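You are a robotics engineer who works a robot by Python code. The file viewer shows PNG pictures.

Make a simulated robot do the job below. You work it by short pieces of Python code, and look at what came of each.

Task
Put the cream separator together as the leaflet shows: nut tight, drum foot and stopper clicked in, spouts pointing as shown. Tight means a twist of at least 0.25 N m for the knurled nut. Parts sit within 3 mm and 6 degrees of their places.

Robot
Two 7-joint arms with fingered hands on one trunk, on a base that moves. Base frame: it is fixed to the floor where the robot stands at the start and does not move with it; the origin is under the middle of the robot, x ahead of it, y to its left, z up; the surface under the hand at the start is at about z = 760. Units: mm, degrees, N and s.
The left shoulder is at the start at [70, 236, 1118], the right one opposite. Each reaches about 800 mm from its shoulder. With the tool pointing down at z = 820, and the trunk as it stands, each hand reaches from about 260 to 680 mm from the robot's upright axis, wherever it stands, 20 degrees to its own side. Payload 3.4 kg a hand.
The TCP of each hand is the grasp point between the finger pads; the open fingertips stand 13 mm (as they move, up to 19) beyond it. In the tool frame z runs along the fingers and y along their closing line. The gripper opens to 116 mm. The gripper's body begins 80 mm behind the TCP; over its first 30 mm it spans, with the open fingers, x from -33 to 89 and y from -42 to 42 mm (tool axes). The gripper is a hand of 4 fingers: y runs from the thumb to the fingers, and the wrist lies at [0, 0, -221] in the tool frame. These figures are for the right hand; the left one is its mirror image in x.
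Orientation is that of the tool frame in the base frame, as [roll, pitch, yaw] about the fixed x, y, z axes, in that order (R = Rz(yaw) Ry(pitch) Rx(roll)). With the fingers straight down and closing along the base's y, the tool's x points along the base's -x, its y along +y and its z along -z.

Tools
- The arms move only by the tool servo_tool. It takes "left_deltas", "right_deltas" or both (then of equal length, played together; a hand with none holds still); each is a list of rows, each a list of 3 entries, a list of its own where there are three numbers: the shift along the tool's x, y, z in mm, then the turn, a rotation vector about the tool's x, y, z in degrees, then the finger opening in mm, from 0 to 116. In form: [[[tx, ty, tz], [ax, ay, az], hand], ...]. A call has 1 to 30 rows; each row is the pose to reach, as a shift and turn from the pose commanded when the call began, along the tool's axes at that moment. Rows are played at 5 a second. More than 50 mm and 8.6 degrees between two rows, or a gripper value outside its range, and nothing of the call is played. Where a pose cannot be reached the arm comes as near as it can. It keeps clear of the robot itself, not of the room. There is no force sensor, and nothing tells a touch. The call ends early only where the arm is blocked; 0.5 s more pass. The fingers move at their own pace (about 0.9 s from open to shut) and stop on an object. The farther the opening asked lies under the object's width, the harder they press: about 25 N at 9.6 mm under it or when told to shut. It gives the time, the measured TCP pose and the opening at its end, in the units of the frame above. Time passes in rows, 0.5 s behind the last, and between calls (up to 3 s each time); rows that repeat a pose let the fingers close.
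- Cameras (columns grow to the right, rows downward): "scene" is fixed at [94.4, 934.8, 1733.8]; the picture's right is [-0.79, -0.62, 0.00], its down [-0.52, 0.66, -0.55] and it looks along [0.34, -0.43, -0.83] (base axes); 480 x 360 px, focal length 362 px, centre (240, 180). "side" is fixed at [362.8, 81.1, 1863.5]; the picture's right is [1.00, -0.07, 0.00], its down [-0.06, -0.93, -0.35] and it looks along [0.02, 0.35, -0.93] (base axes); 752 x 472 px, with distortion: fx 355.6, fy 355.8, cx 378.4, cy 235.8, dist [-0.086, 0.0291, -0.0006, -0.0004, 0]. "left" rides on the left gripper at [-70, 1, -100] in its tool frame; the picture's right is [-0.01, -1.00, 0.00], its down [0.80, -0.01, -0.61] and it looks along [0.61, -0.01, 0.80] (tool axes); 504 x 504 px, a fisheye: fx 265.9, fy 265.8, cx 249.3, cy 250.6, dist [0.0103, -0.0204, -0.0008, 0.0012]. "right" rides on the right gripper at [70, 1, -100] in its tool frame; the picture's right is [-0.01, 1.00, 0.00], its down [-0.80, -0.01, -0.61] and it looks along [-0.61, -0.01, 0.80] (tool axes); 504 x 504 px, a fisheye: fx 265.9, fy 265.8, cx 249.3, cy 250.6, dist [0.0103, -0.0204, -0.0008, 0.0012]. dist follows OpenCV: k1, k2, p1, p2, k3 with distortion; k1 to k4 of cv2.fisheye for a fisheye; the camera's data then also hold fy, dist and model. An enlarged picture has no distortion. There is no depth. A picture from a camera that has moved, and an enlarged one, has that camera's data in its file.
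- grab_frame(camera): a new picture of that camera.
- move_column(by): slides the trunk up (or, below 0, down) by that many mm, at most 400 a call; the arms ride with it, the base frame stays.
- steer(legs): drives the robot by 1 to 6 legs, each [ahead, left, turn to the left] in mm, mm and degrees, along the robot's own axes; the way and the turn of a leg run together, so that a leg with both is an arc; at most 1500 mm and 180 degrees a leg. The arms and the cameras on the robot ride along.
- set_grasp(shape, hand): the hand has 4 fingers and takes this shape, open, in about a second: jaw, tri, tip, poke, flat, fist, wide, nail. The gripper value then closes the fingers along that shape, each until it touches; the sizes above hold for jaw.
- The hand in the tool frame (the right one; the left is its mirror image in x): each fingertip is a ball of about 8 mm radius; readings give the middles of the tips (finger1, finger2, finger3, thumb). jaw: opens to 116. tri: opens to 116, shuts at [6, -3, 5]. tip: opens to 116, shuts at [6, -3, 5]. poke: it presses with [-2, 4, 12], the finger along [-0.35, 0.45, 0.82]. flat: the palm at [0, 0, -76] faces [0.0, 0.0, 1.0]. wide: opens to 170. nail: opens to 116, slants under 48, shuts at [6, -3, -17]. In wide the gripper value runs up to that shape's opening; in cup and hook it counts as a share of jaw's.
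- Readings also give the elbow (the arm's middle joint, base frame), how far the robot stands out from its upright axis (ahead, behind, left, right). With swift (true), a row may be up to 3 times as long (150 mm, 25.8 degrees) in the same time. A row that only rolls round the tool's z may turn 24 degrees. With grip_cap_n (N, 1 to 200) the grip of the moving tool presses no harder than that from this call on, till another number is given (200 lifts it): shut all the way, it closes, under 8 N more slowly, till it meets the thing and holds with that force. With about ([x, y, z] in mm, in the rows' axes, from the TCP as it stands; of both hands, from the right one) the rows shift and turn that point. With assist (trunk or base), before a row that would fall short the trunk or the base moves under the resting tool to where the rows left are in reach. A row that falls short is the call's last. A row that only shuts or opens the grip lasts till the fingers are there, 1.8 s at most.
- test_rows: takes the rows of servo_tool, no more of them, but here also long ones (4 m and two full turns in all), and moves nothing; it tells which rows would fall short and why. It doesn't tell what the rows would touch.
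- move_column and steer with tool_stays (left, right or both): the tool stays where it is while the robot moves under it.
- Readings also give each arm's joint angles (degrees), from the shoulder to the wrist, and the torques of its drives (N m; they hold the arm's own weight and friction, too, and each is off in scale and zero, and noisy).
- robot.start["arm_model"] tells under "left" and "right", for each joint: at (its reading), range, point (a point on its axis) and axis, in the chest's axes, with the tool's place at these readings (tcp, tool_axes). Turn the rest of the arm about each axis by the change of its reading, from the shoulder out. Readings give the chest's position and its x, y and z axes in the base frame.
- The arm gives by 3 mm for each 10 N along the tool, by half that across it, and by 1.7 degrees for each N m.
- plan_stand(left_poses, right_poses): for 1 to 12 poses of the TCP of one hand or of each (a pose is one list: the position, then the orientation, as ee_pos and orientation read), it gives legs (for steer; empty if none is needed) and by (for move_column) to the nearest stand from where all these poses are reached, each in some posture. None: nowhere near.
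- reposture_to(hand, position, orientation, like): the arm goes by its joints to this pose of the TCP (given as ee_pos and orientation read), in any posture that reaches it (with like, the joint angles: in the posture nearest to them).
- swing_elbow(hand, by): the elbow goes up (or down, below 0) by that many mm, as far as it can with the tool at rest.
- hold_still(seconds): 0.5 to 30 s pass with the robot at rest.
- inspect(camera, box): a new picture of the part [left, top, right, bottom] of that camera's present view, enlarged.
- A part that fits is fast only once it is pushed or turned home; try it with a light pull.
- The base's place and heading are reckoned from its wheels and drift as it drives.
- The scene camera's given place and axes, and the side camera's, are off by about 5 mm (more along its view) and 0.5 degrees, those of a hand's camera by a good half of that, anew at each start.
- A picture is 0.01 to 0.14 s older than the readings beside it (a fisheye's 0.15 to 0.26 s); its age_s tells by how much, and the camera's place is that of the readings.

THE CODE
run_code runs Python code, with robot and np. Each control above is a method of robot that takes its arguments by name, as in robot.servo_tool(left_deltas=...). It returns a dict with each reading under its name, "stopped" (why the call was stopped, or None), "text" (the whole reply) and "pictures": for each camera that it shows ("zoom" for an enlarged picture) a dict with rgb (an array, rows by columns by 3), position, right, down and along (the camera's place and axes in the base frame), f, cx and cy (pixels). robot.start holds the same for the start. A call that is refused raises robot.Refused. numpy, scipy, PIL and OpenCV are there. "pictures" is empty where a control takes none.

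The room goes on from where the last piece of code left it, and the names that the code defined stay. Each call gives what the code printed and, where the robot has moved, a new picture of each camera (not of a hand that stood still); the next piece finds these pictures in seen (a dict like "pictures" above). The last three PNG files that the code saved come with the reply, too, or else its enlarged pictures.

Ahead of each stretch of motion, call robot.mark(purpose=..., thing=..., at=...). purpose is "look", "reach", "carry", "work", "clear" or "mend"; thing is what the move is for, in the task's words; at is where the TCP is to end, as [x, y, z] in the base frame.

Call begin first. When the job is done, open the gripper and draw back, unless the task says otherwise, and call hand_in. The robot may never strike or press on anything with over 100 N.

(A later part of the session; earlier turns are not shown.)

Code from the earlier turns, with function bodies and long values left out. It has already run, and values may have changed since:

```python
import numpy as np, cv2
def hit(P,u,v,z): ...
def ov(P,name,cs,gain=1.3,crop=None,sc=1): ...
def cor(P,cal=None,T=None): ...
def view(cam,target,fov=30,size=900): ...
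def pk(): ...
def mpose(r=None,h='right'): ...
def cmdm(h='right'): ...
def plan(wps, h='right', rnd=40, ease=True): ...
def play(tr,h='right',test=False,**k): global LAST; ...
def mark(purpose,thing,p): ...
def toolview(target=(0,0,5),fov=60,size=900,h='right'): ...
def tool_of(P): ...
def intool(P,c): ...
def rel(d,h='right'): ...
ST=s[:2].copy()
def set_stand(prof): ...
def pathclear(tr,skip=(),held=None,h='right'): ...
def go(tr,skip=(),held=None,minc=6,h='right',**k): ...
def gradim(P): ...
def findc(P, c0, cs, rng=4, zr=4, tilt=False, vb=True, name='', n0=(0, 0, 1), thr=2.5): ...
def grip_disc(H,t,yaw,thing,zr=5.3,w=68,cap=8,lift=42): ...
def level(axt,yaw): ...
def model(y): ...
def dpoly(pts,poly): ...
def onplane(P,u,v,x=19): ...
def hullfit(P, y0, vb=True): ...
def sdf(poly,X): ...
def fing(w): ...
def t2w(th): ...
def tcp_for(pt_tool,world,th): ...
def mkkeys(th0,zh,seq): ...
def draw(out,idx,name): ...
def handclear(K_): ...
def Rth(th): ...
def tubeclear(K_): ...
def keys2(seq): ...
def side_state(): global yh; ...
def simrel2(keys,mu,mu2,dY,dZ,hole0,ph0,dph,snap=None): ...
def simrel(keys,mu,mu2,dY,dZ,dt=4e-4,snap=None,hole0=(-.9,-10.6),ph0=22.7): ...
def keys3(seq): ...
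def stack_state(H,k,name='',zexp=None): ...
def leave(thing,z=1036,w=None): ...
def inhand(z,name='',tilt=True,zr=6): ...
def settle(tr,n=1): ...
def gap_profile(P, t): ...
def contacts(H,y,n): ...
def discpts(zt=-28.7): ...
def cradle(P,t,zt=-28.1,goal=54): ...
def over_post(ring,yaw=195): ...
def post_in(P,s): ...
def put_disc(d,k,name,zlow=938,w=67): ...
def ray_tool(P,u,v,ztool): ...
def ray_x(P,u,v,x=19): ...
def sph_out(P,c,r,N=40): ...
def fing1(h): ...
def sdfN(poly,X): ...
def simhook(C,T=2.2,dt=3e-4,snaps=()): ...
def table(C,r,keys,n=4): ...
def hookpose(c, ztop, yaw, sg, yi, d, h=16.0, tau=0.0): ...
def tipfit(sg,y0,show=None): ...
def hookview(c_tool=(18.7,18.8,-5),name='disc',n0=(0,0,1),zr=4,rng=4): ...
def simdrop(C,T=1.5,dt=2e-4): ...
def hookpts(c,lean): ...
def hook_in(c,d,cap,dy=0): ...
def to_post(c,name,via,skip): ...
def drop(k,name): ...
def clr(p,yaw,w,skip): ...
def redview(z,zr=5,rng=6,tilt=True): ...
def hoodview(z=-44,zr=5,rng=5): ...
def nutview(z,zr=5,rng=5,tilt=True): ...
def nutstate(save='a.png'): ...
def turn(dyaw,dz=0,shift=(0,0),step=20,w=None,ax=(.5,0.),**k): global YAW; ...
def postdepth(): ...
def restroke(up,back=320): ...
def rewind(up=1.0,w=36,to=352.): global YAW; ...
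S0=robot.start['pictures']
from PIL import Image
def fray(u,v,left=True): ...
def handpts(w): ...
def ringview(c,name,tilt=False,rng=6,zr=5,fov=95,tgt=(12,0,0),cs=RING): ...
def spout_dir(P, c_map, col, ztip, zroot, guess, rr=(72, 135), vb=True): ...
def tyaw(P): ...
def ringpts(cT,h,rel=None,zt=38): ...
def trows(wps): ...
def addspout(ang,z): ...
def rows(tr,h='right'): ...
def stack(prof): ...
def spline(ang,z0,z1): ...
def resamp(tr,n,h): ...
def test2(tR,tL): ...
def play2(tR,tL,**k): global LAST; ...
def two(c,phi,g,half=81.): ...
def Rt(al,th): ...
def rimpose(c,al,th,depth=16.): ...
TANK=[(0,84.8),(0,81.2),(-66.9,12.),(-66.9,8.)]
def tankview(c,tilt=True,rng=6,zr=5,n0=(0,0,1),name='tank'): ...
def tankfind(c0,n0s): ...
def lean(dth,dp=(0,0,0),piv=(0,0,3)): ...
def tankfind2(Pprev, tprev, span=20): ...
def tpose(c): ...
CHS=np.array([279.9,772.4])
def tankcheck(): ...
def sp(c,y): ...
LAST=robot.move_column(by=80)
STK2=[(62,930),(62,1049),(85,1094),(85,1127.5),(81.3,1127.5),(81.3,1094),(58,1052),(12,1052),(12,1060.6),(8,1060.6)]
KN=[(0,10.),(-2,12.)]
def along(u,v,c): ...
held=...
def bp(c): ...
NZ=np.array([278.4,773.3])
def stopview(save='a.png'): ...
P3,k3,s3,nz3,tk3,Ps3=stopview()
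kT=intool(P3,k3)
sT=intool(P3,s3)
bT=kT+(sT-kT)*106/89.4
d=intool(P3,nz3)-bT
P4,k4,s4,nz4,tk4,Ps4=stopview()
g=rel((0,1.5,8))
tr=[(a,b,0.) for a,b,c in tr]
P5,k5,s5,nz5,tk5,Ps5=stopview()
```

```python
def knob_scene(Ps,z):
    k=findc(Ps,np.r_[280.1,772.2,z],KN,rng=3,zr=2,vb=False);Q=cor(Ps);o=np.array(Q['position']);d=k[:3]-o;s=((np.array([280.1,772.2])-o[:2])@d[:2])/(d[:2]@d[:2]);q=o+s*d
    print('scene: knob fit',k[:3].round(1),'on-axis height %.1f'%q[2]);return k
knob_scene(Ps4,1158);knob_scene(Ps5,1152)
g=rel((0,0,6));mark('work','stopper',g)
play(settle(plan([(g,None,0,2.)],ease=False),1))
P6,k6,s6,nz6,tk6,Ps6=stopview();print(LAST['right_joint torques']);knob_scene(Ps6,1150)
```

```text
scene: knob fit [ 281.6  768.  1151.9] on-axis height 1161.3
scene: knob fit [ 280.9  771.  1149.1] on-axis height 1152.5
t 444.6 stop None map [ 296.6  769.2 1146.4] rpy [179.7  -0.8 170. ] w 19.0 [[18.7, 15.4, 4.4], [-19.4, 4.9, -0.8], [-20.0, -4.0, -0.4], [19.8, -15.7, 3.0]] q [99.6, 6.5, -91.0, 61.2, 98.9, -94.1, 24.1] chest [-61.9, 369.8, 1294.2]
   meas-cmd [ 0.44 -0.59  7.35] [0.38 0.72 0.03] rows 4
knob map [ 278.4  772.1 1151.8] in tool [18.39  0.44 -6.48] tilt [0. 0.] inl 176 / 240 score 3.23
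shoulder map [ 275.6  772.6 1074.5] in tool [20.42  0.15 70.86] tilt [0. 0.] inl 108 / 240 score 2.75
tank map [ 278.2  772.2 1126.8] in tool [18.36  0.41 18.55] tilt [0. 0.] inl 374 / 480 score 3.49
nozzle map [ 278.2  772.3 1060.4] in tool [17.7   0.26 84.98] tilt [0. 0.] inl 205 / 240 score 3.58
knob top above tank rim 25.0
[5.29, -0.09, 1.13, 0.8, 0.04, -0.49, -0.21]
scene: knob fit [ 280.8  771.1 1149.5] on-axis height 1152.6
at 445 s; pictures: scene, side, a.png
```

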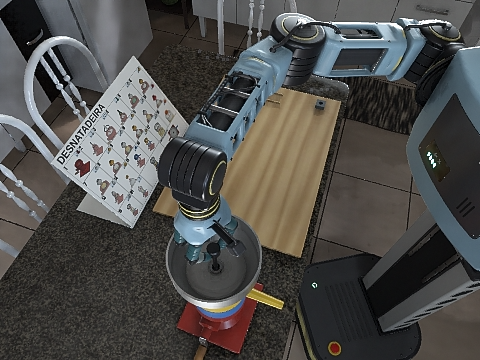

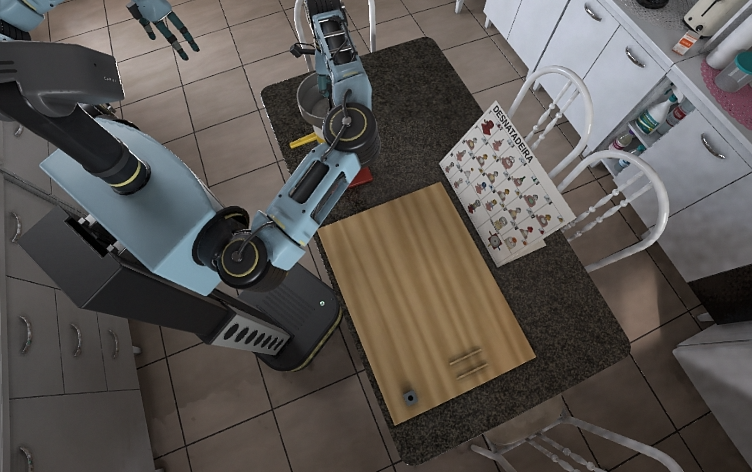

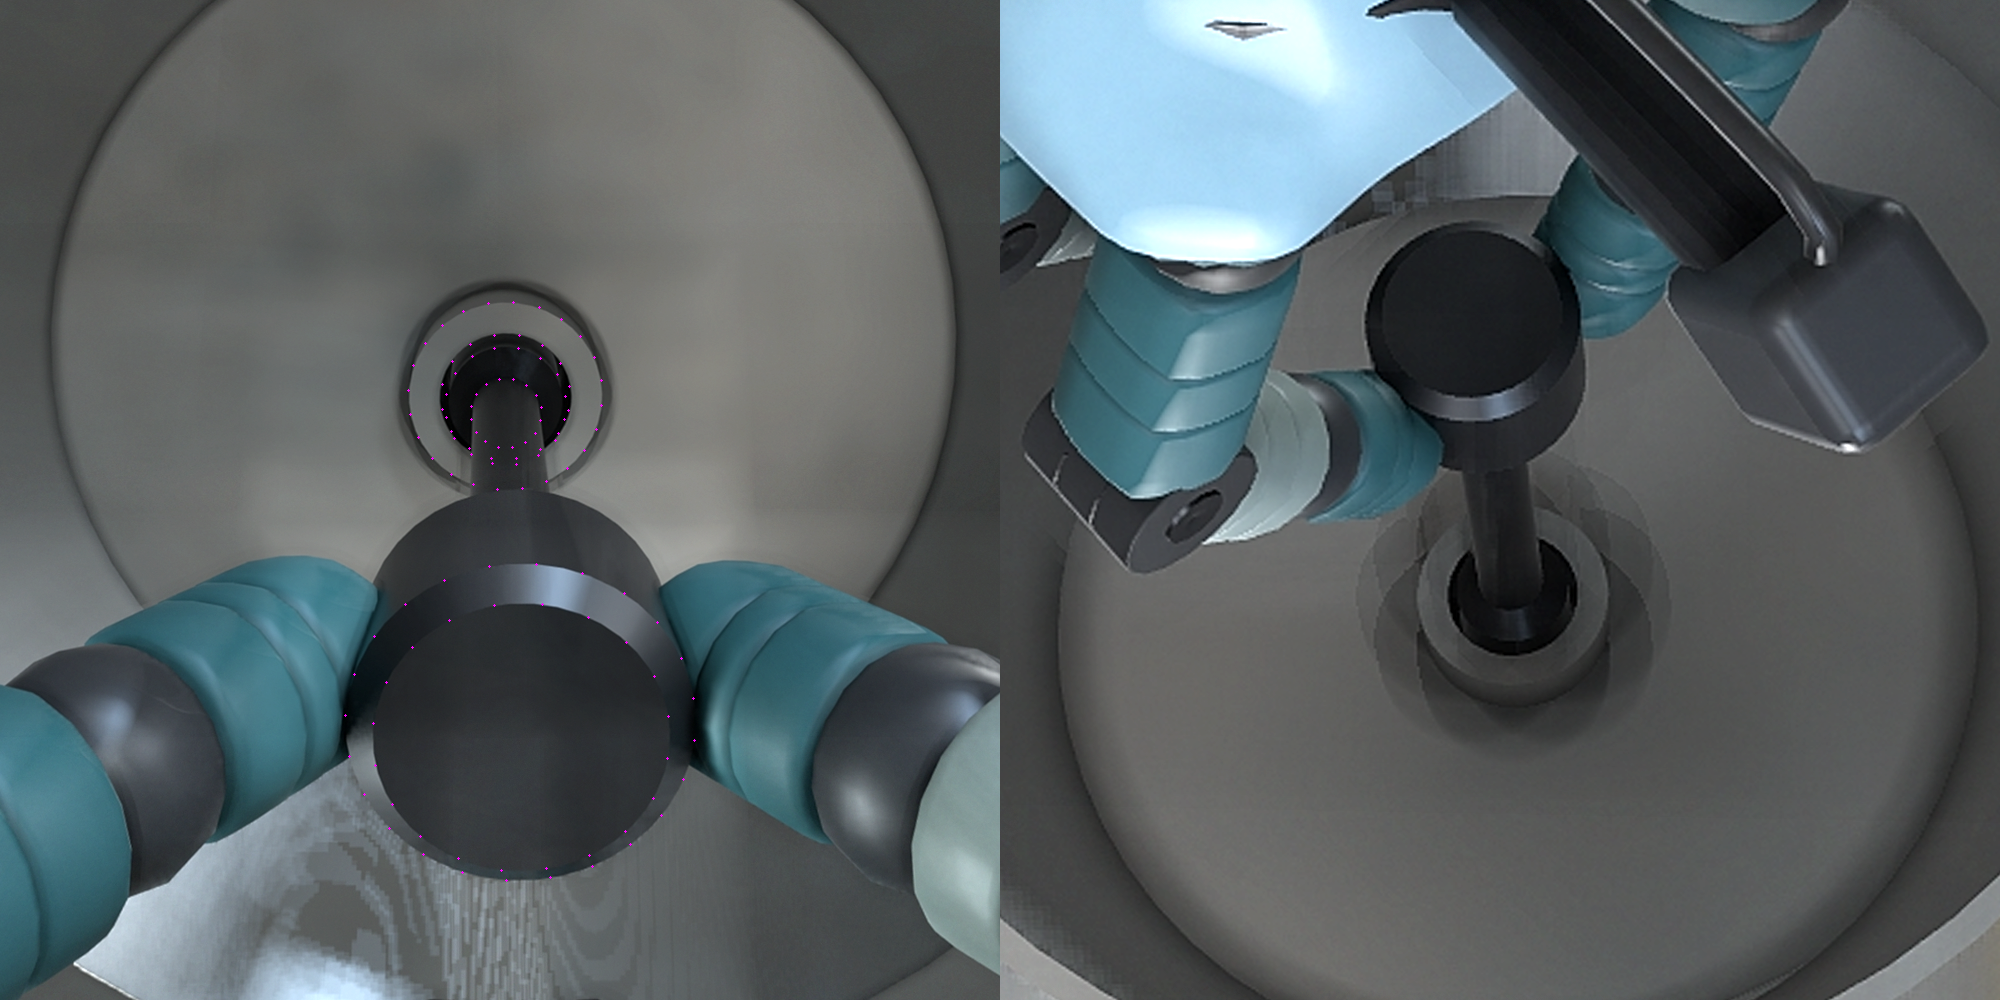

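```python
p,R=cmdm();g=p+[0,0,11.5];mark('work','stopper',g)
play(settle(plan([(p+[0,0,7.5],None,0,3.8),(g,None,0,2.)],rnd=0,ease=False),2))
P7,k7,s7,nz7,tk7,Ps7=stopview();print(LAST['right_joint torques']);knob_scene(Ps7,1153)
ts,ta=tankcheck()
```

```text
t 446.0 stop None map [ 297.2  769.8 1148.2] rpy [-1.799e+02 -1.000e-01  1.701e+02] w 18.8 [[18.7, 15.4, 4.4], [-19.4, 4.9, -0.8], [-20.0, -4.0, -0.4], [19.3, -15.3, 3.5]] q [100.0, 6.3, -90.9, 61.4, 98.6, -94.8, 24.3] chest [-59.5, 372.1, 1295.3]
   meas-cmd [ 1.04  0.   -2.35] [-0.13  0.1   0.13] rows 6
knob map [ 278.   772.3 1152.3] in tool [18.39  0.28 -5.28] tilt [0. 0.] inl 189 / 240 score 3.28
shoulder map [ 275.2  772.4 1074.7] in tool [20.96  0.22 72.34] tilt [0. 0.] inl 110 / 240 score 2.76
tank map [ 277.7  772.  1127.4] in tool [18.55  0.05 19.66] tilt [0. 0.] inl 368 / 480 score 3.54
nozzle map [ 277.6  772.1 1061.1] in tool [18.5   0.31 85.9 ] tilt [0. 0.] inl 197 / 240 score 3.52
knob top above tank rim 24.9
[16.9, 1.55, 7.98, -0.27, 0.05, 0.14, -0.01]
scene: knob fit [ 281.6  771.  1148.9] on-axis height 1153.4
tank (scene) map [ 280.5  772.  1127.2] in tool  tilt [ 0.1 -0.1] inl 364 / 480 score 3.42
foot [ 280.3  772.1 1042.2]
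tank (side) map [ 280.4  772.  1126.4] in tool  tilt [0.1 0.1] inl 144 / 480 score 2.44
foot [ 280.2  771.9 1041.4]
at 446 s; pictures: scene, side, a.png, b.png
```

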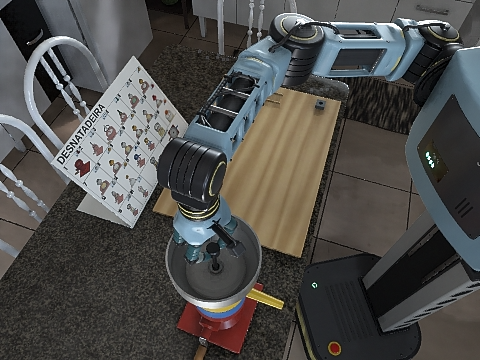

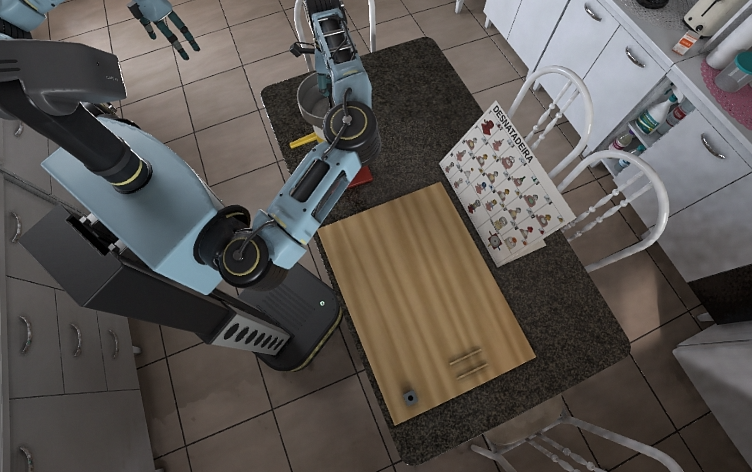

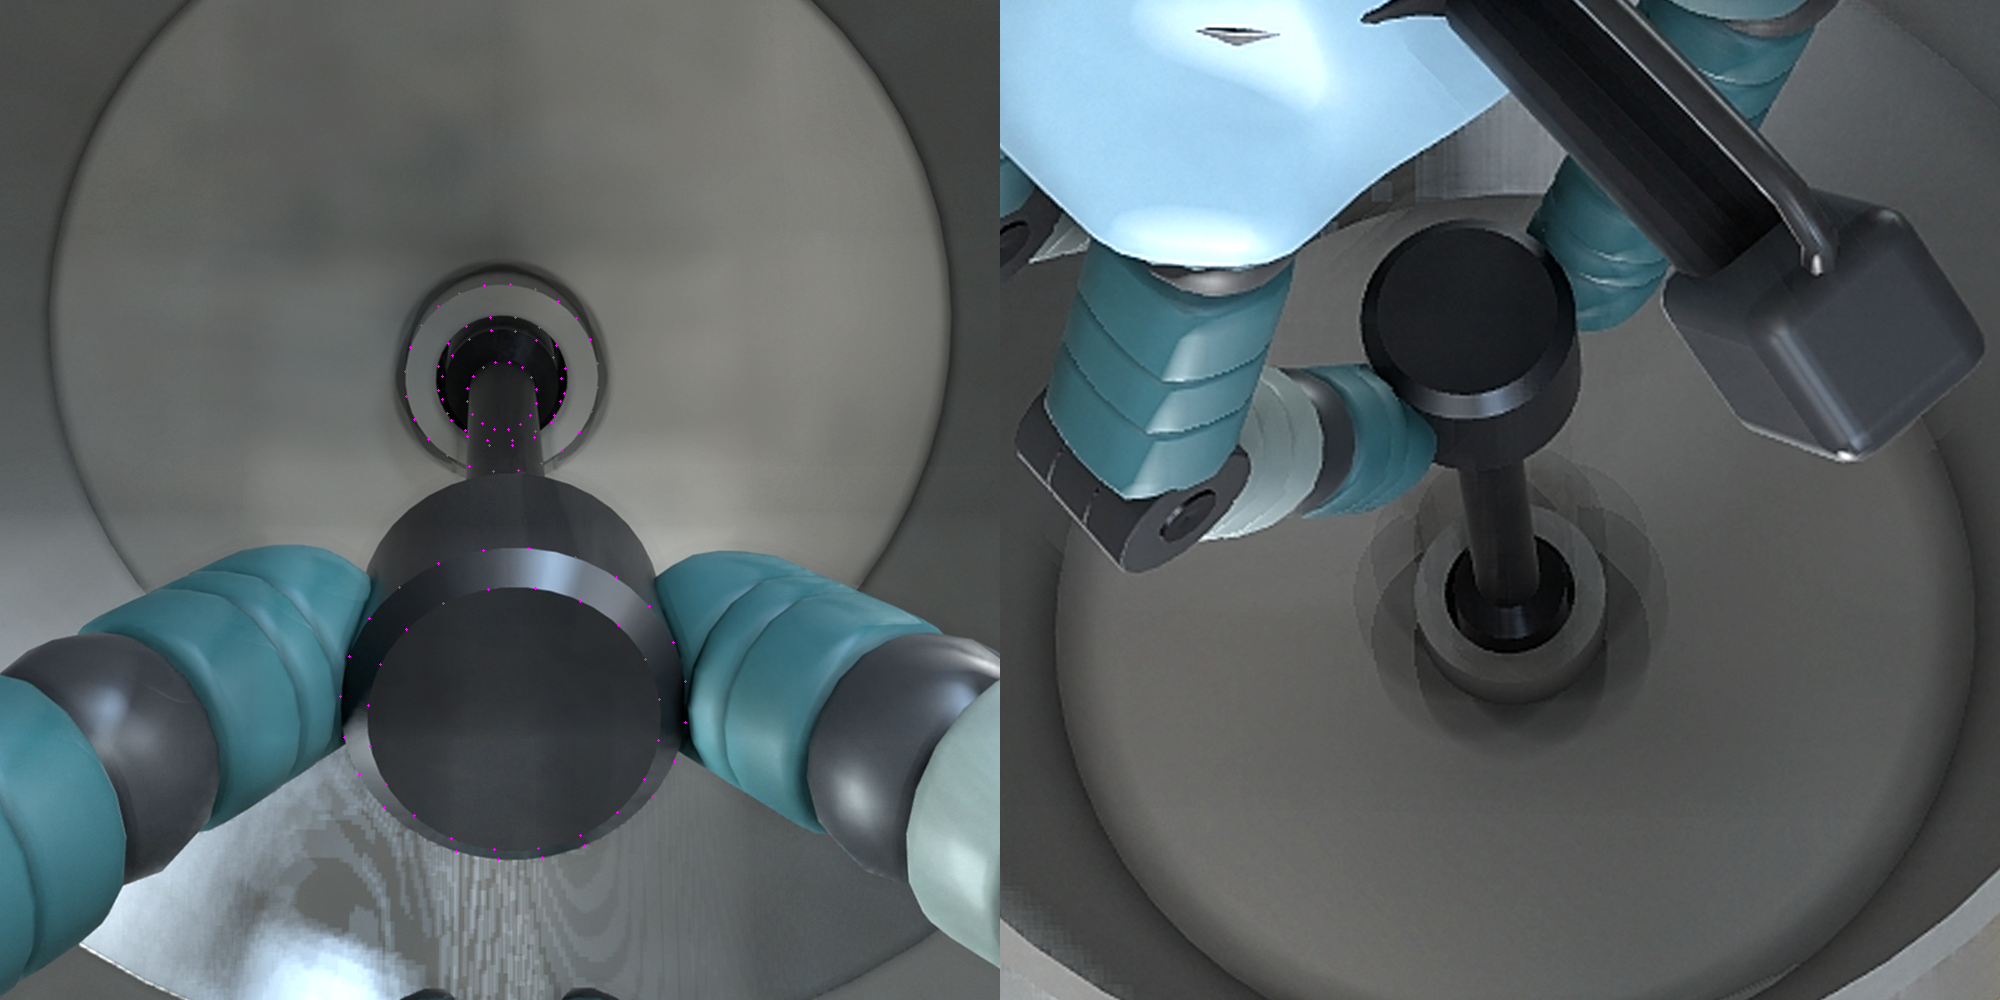

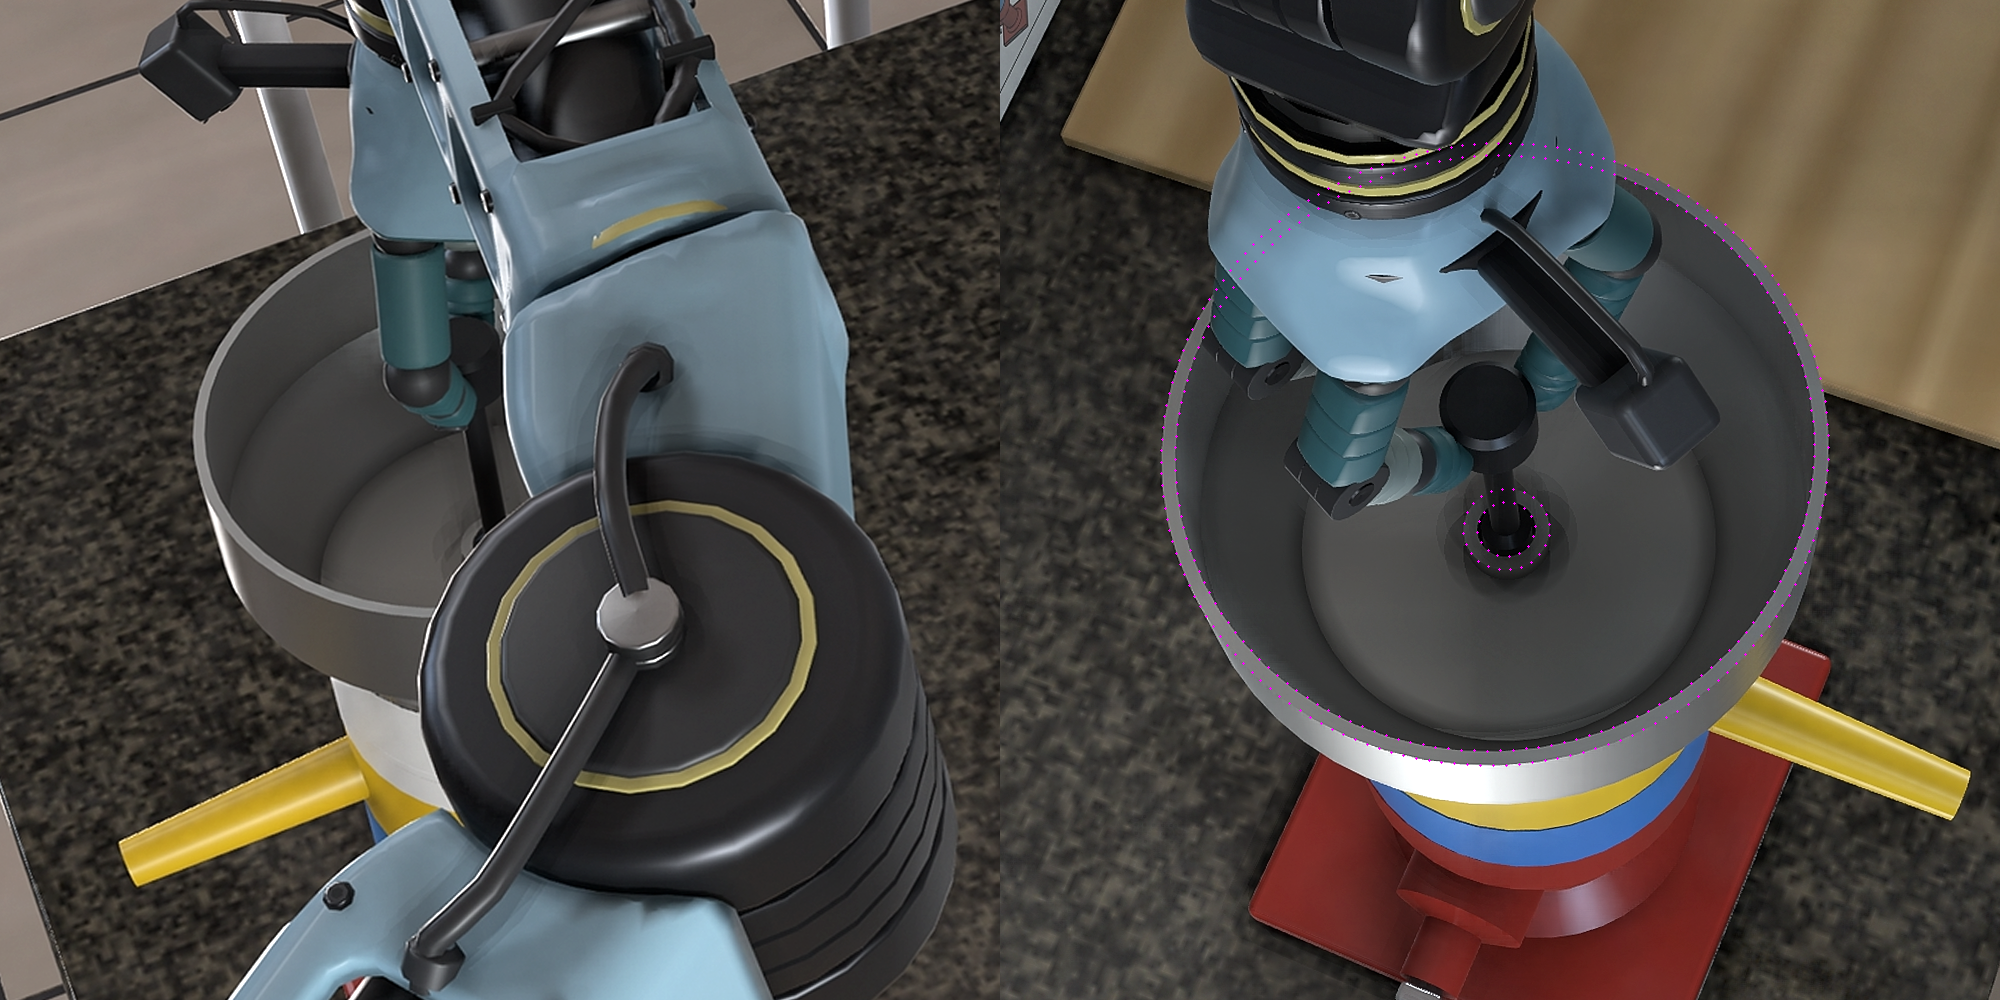

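```python
p,R=cmdm();mark('clear','stopper',(430,540,1200))
play([(p+[0,0,-3],R,0),(p+[0,0,-3],R,30),(p+[0,0,-3],R,44)])
stack(STK2+[(4,1061),(4,1132),(12,1132),(12,1152.5),(.1,1152.5)])
p,R=cmdm()
tr=settle(plan([(p+[0,0,55],None,60,22),((430,540,1200),None,110,40)],rnd=[25]),1)
go(tr,minc=5)
ts,ta=tankcheck()
Pa=view('side',np.r_[ST+[-15,-30],960],26,1000);Pb=view('scene',np.r_[ST+[-15,-10],960],30,1000)
L_=spline(196.4,978,966.3)+spline(-73.6,932,920.3)
Image.fromarray(np.hstack([ov(Pa,None,L_),ov(Pb,None,L_)])).save('a.png')
knob_scene(view('scene',np.r_[CHS,1100],10,1000),1152)
Image.fromarray(toolview(tuple(mpose()[1].T@(np.r_[ST,1000]-mpose()[0])),70,1200)['rgb']).save('c.png')
```

```text
t 447.8 stop None map [ 296.3  769.3 1148.1] rpy [-179.9   -0.2  170.1] w 42.8 [[19.0, 29.9, 5.0], [-19.8, 29.0, 4.8], [-18.9, -29.6, 4.9], [19.0, -30.2, 5.4]] q [99.8, 6.3, -90.8, 61.2, 98.6, -94.7, 24.2] chest [-59.9, 372.5, 1293.3]
   meas-cmd [ 0.14 -0.49  0.55] [-0.11  0.19  0.13] rows 3
clearance {'stand': (11.2, 0)}
t 450.7 stop None map [ 429.9  539.8 1199.8] rpy [-180.    -0.2  170.1] w 111.1 [[18.4, 63.2, 5.3], [-19.3, 63.2, 5.4], [-19.8, -63.3, 5.1], [19.1, -63.9, 4.6]] q [105.7, 58.2, -86.8, 103.9, 102.6, -103.8, 16.4] chest [-59.8, 370.1, 1294.5]
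   meas-cmd [-0.12 -0.18 -0.21] [-0.01  0.18  0.13] rows 12
tank (scene) map [ 280.1  771.9 1127.1] in tool  tilt [ 0.1 -0. ] inl 430 / 480 score 3.76
foot [ 280.   772.  1042.1]
tank (side) map [ 279.9  772.3 1126.1] in tool  tilt [0.  0.1] inl 402 / 480 score 3.82
foot [ 279.9  772.3 1041.1]
scene: knob fit [ 281.1  771.  1148.8] on-axis height 1152.6
at 451 s; pictures: scene, right, side, b.png, a.png, c.png
```

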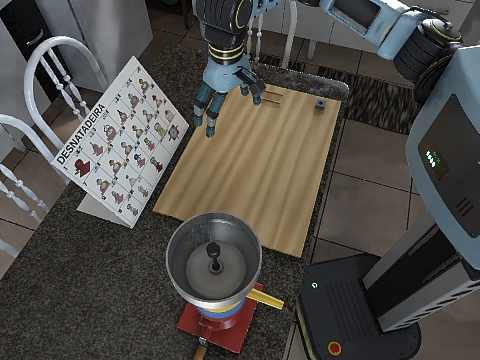

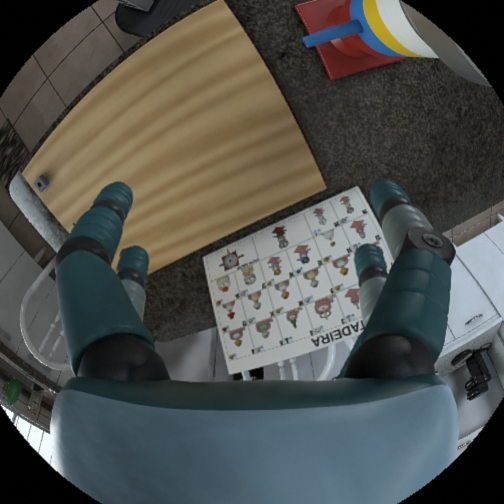

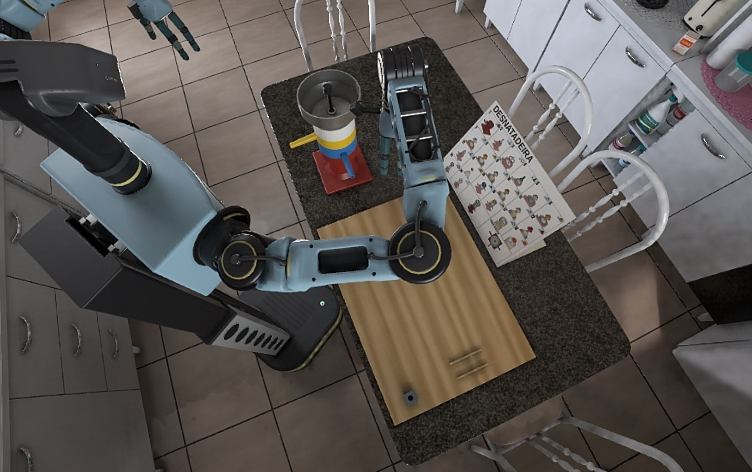

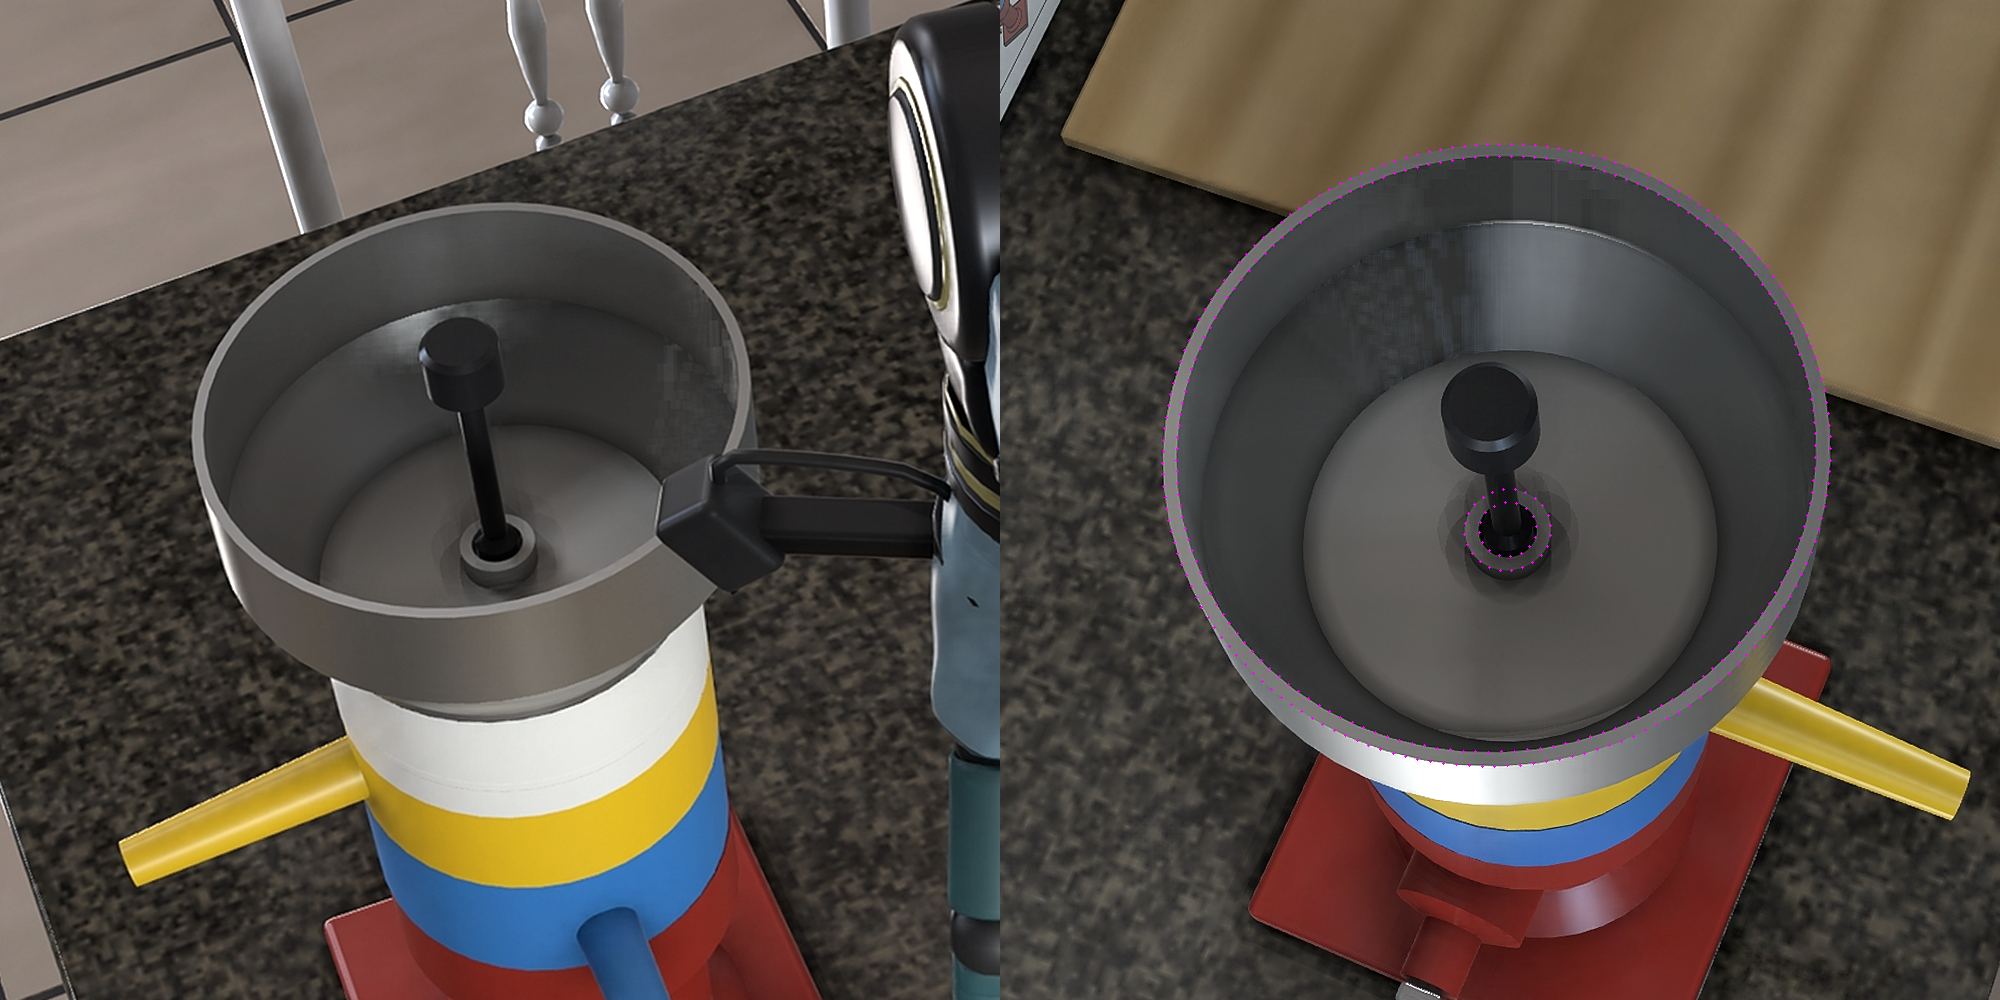

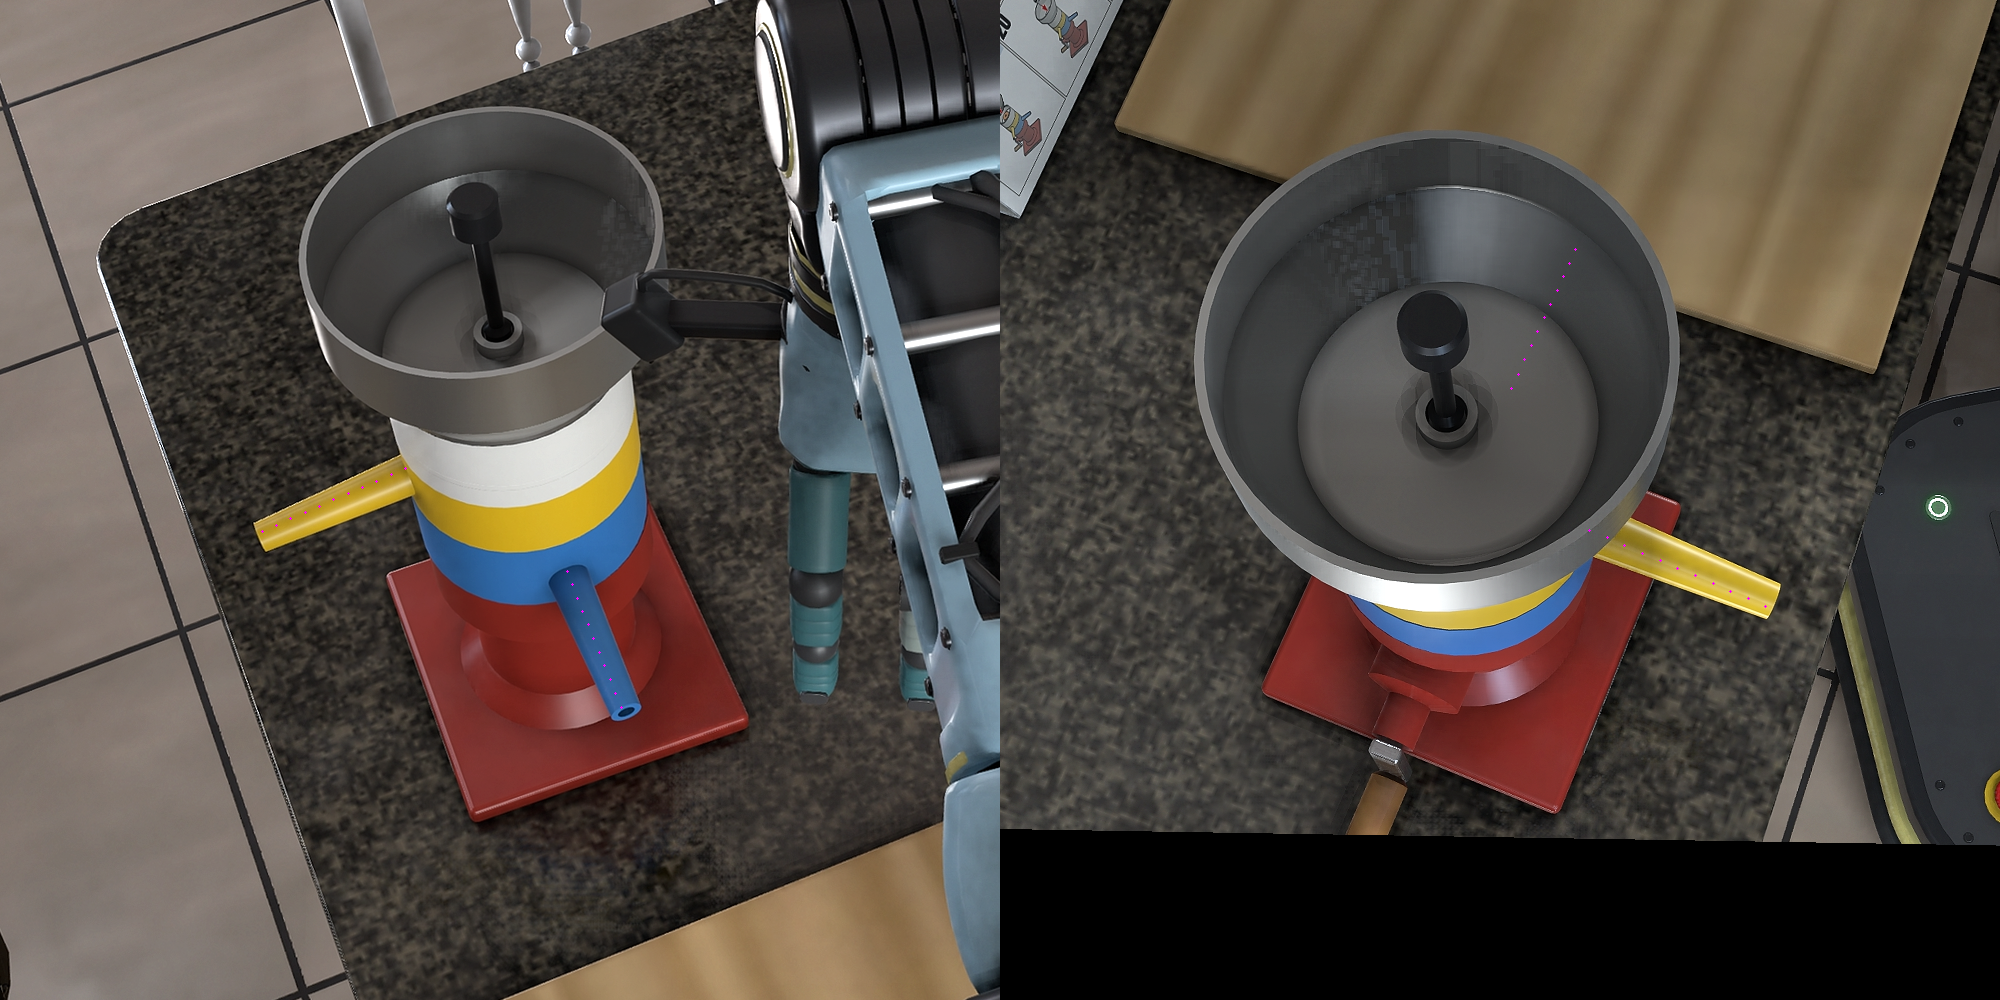

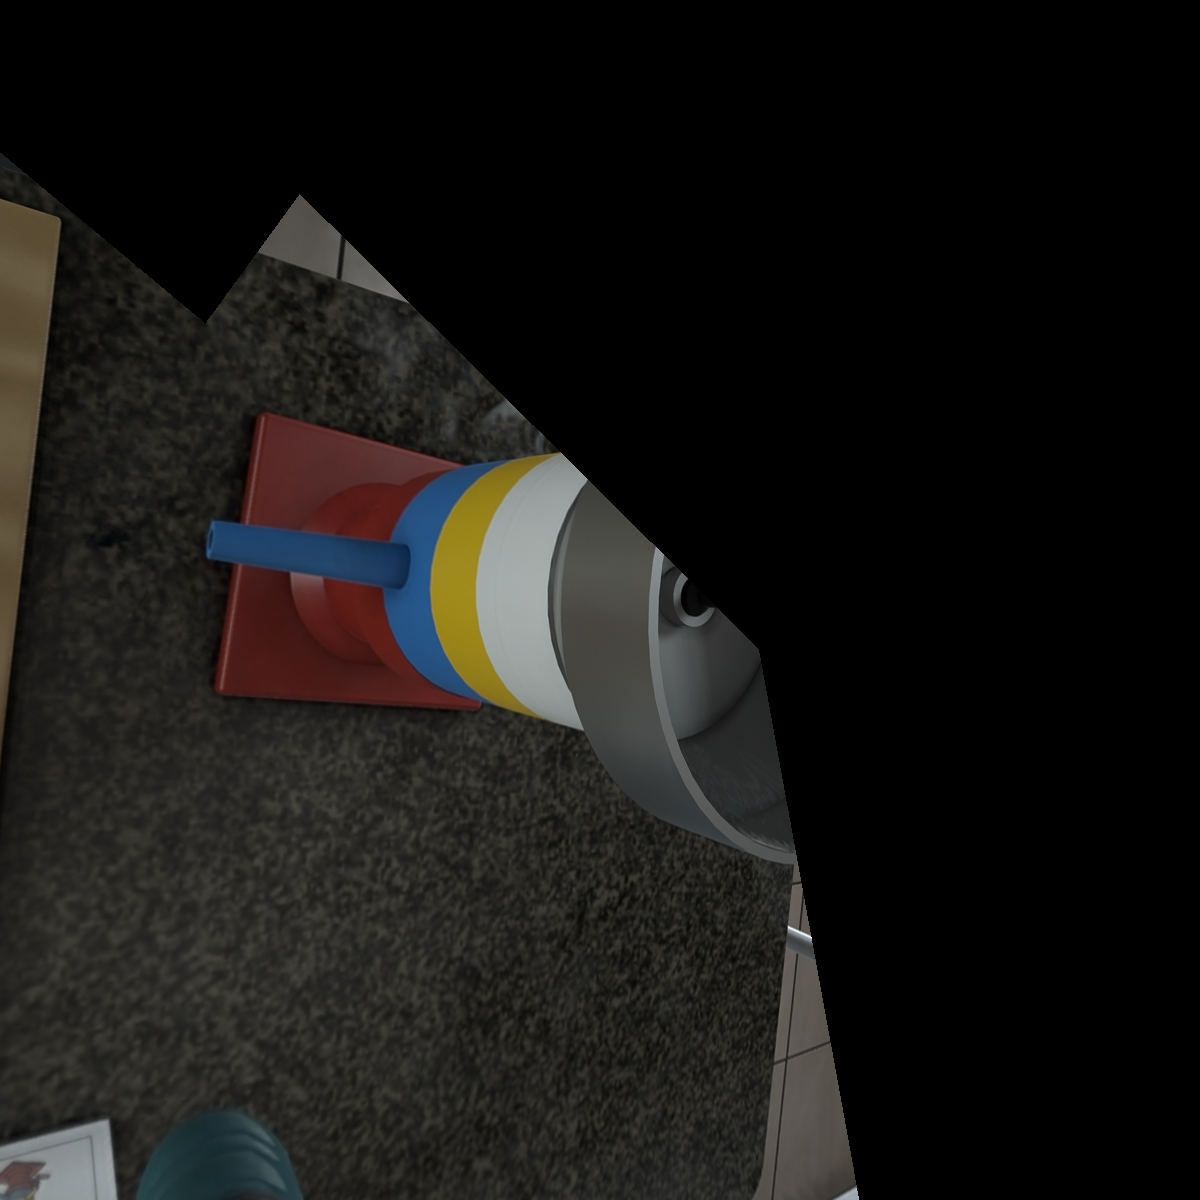

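```python
Q=cor(Pa);C=[hit(Q,*q,772) for q in((388,574),(474,813),(747,719))]
e1=np.degrees(np.arctan2(*(C[2]-C[1])[[1,0]]));e2=np.degrees(np.arctan2(*(C[0]-C[1])[[1,0]]));print('base edges',e1.round(1),e2.round(1))
bt=hit(Q,626,711,920.3);yt=hit(Q,259,536,966.3);c=np.array([280.1,772.6])
print('blue',np.degrees(np.arctan2(*(bt[:2]-c)[::-1])).round(1),'want',(e1-90).round(1),'| yellow',(np.degrees(np.arctan2(*(yt[:2]-c)[::-1]))%360).round(1),'want',(e1+180).round(1))
now={k:robot.grab_frame(camera=k)['pictures'][k]['rgb'] for k in('side','scene')}
top=np.hstack([S0['side']['rgb'],now['side']]);bot=cv2.resize(np.hstack([S0['scene']['rgb'],now['scene']]),(1504,564),interpolation=cv2.INTER_CUBIC)
Image.fromarray(np.vstack([top,bot])).save('a.png')
```

```text
base edges 16.0 106.5
blue -72.6 want -74.0 | yellow 197.4 want 196.0
at 451 s; pictures: a.png
```

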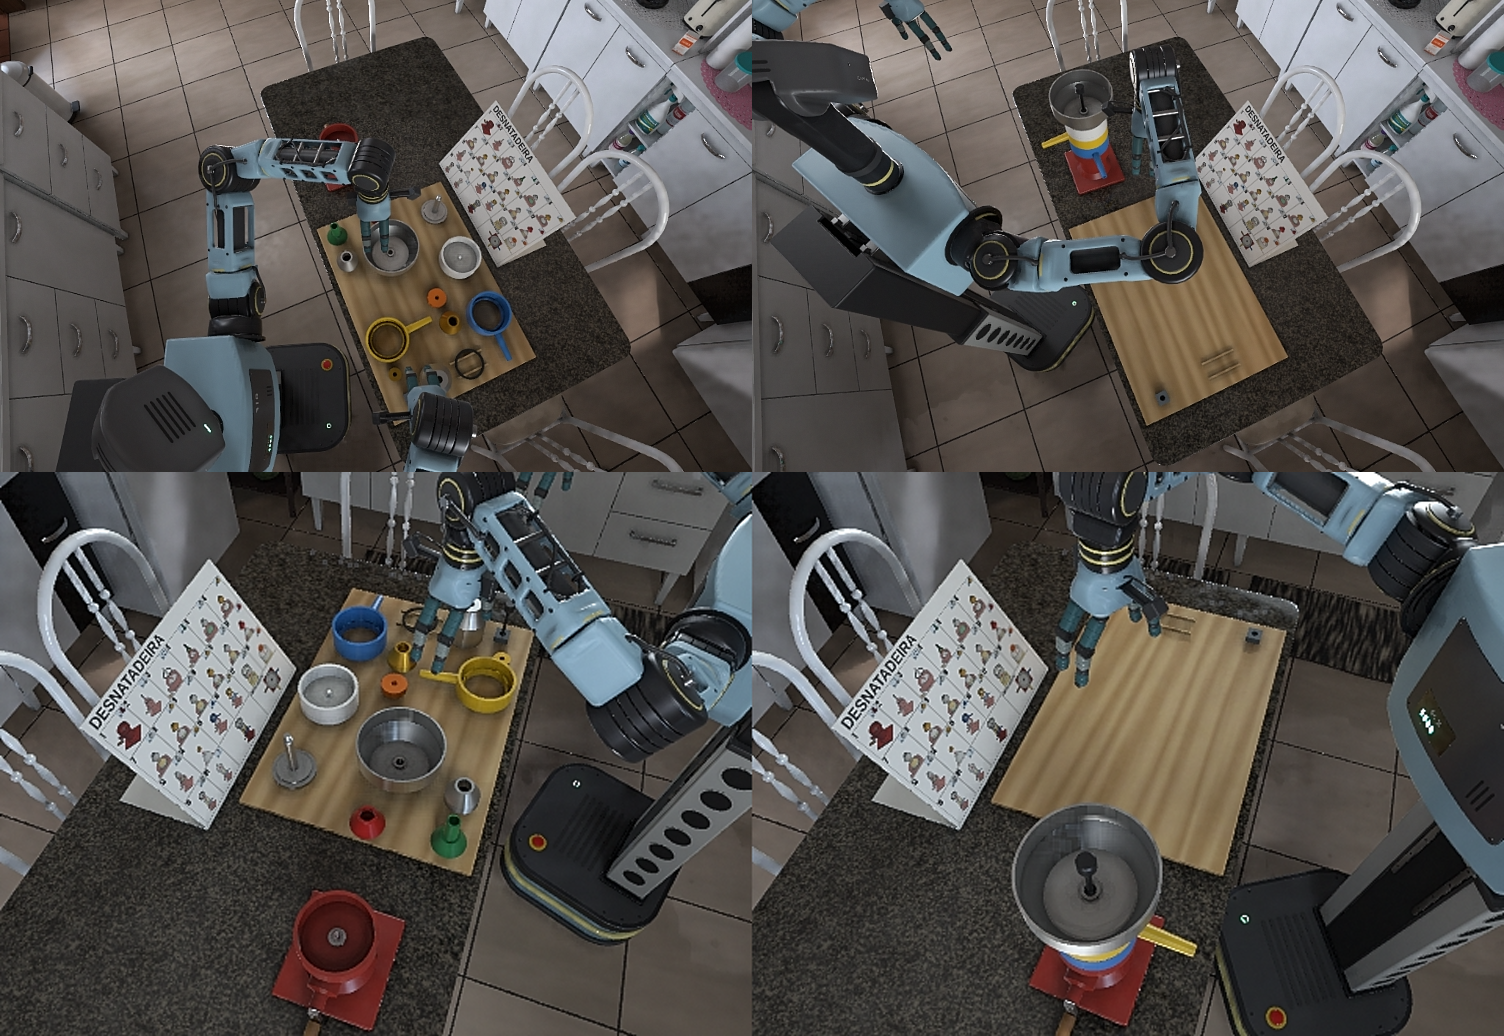

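Request:
hand_in()

```text
Handed in.
```

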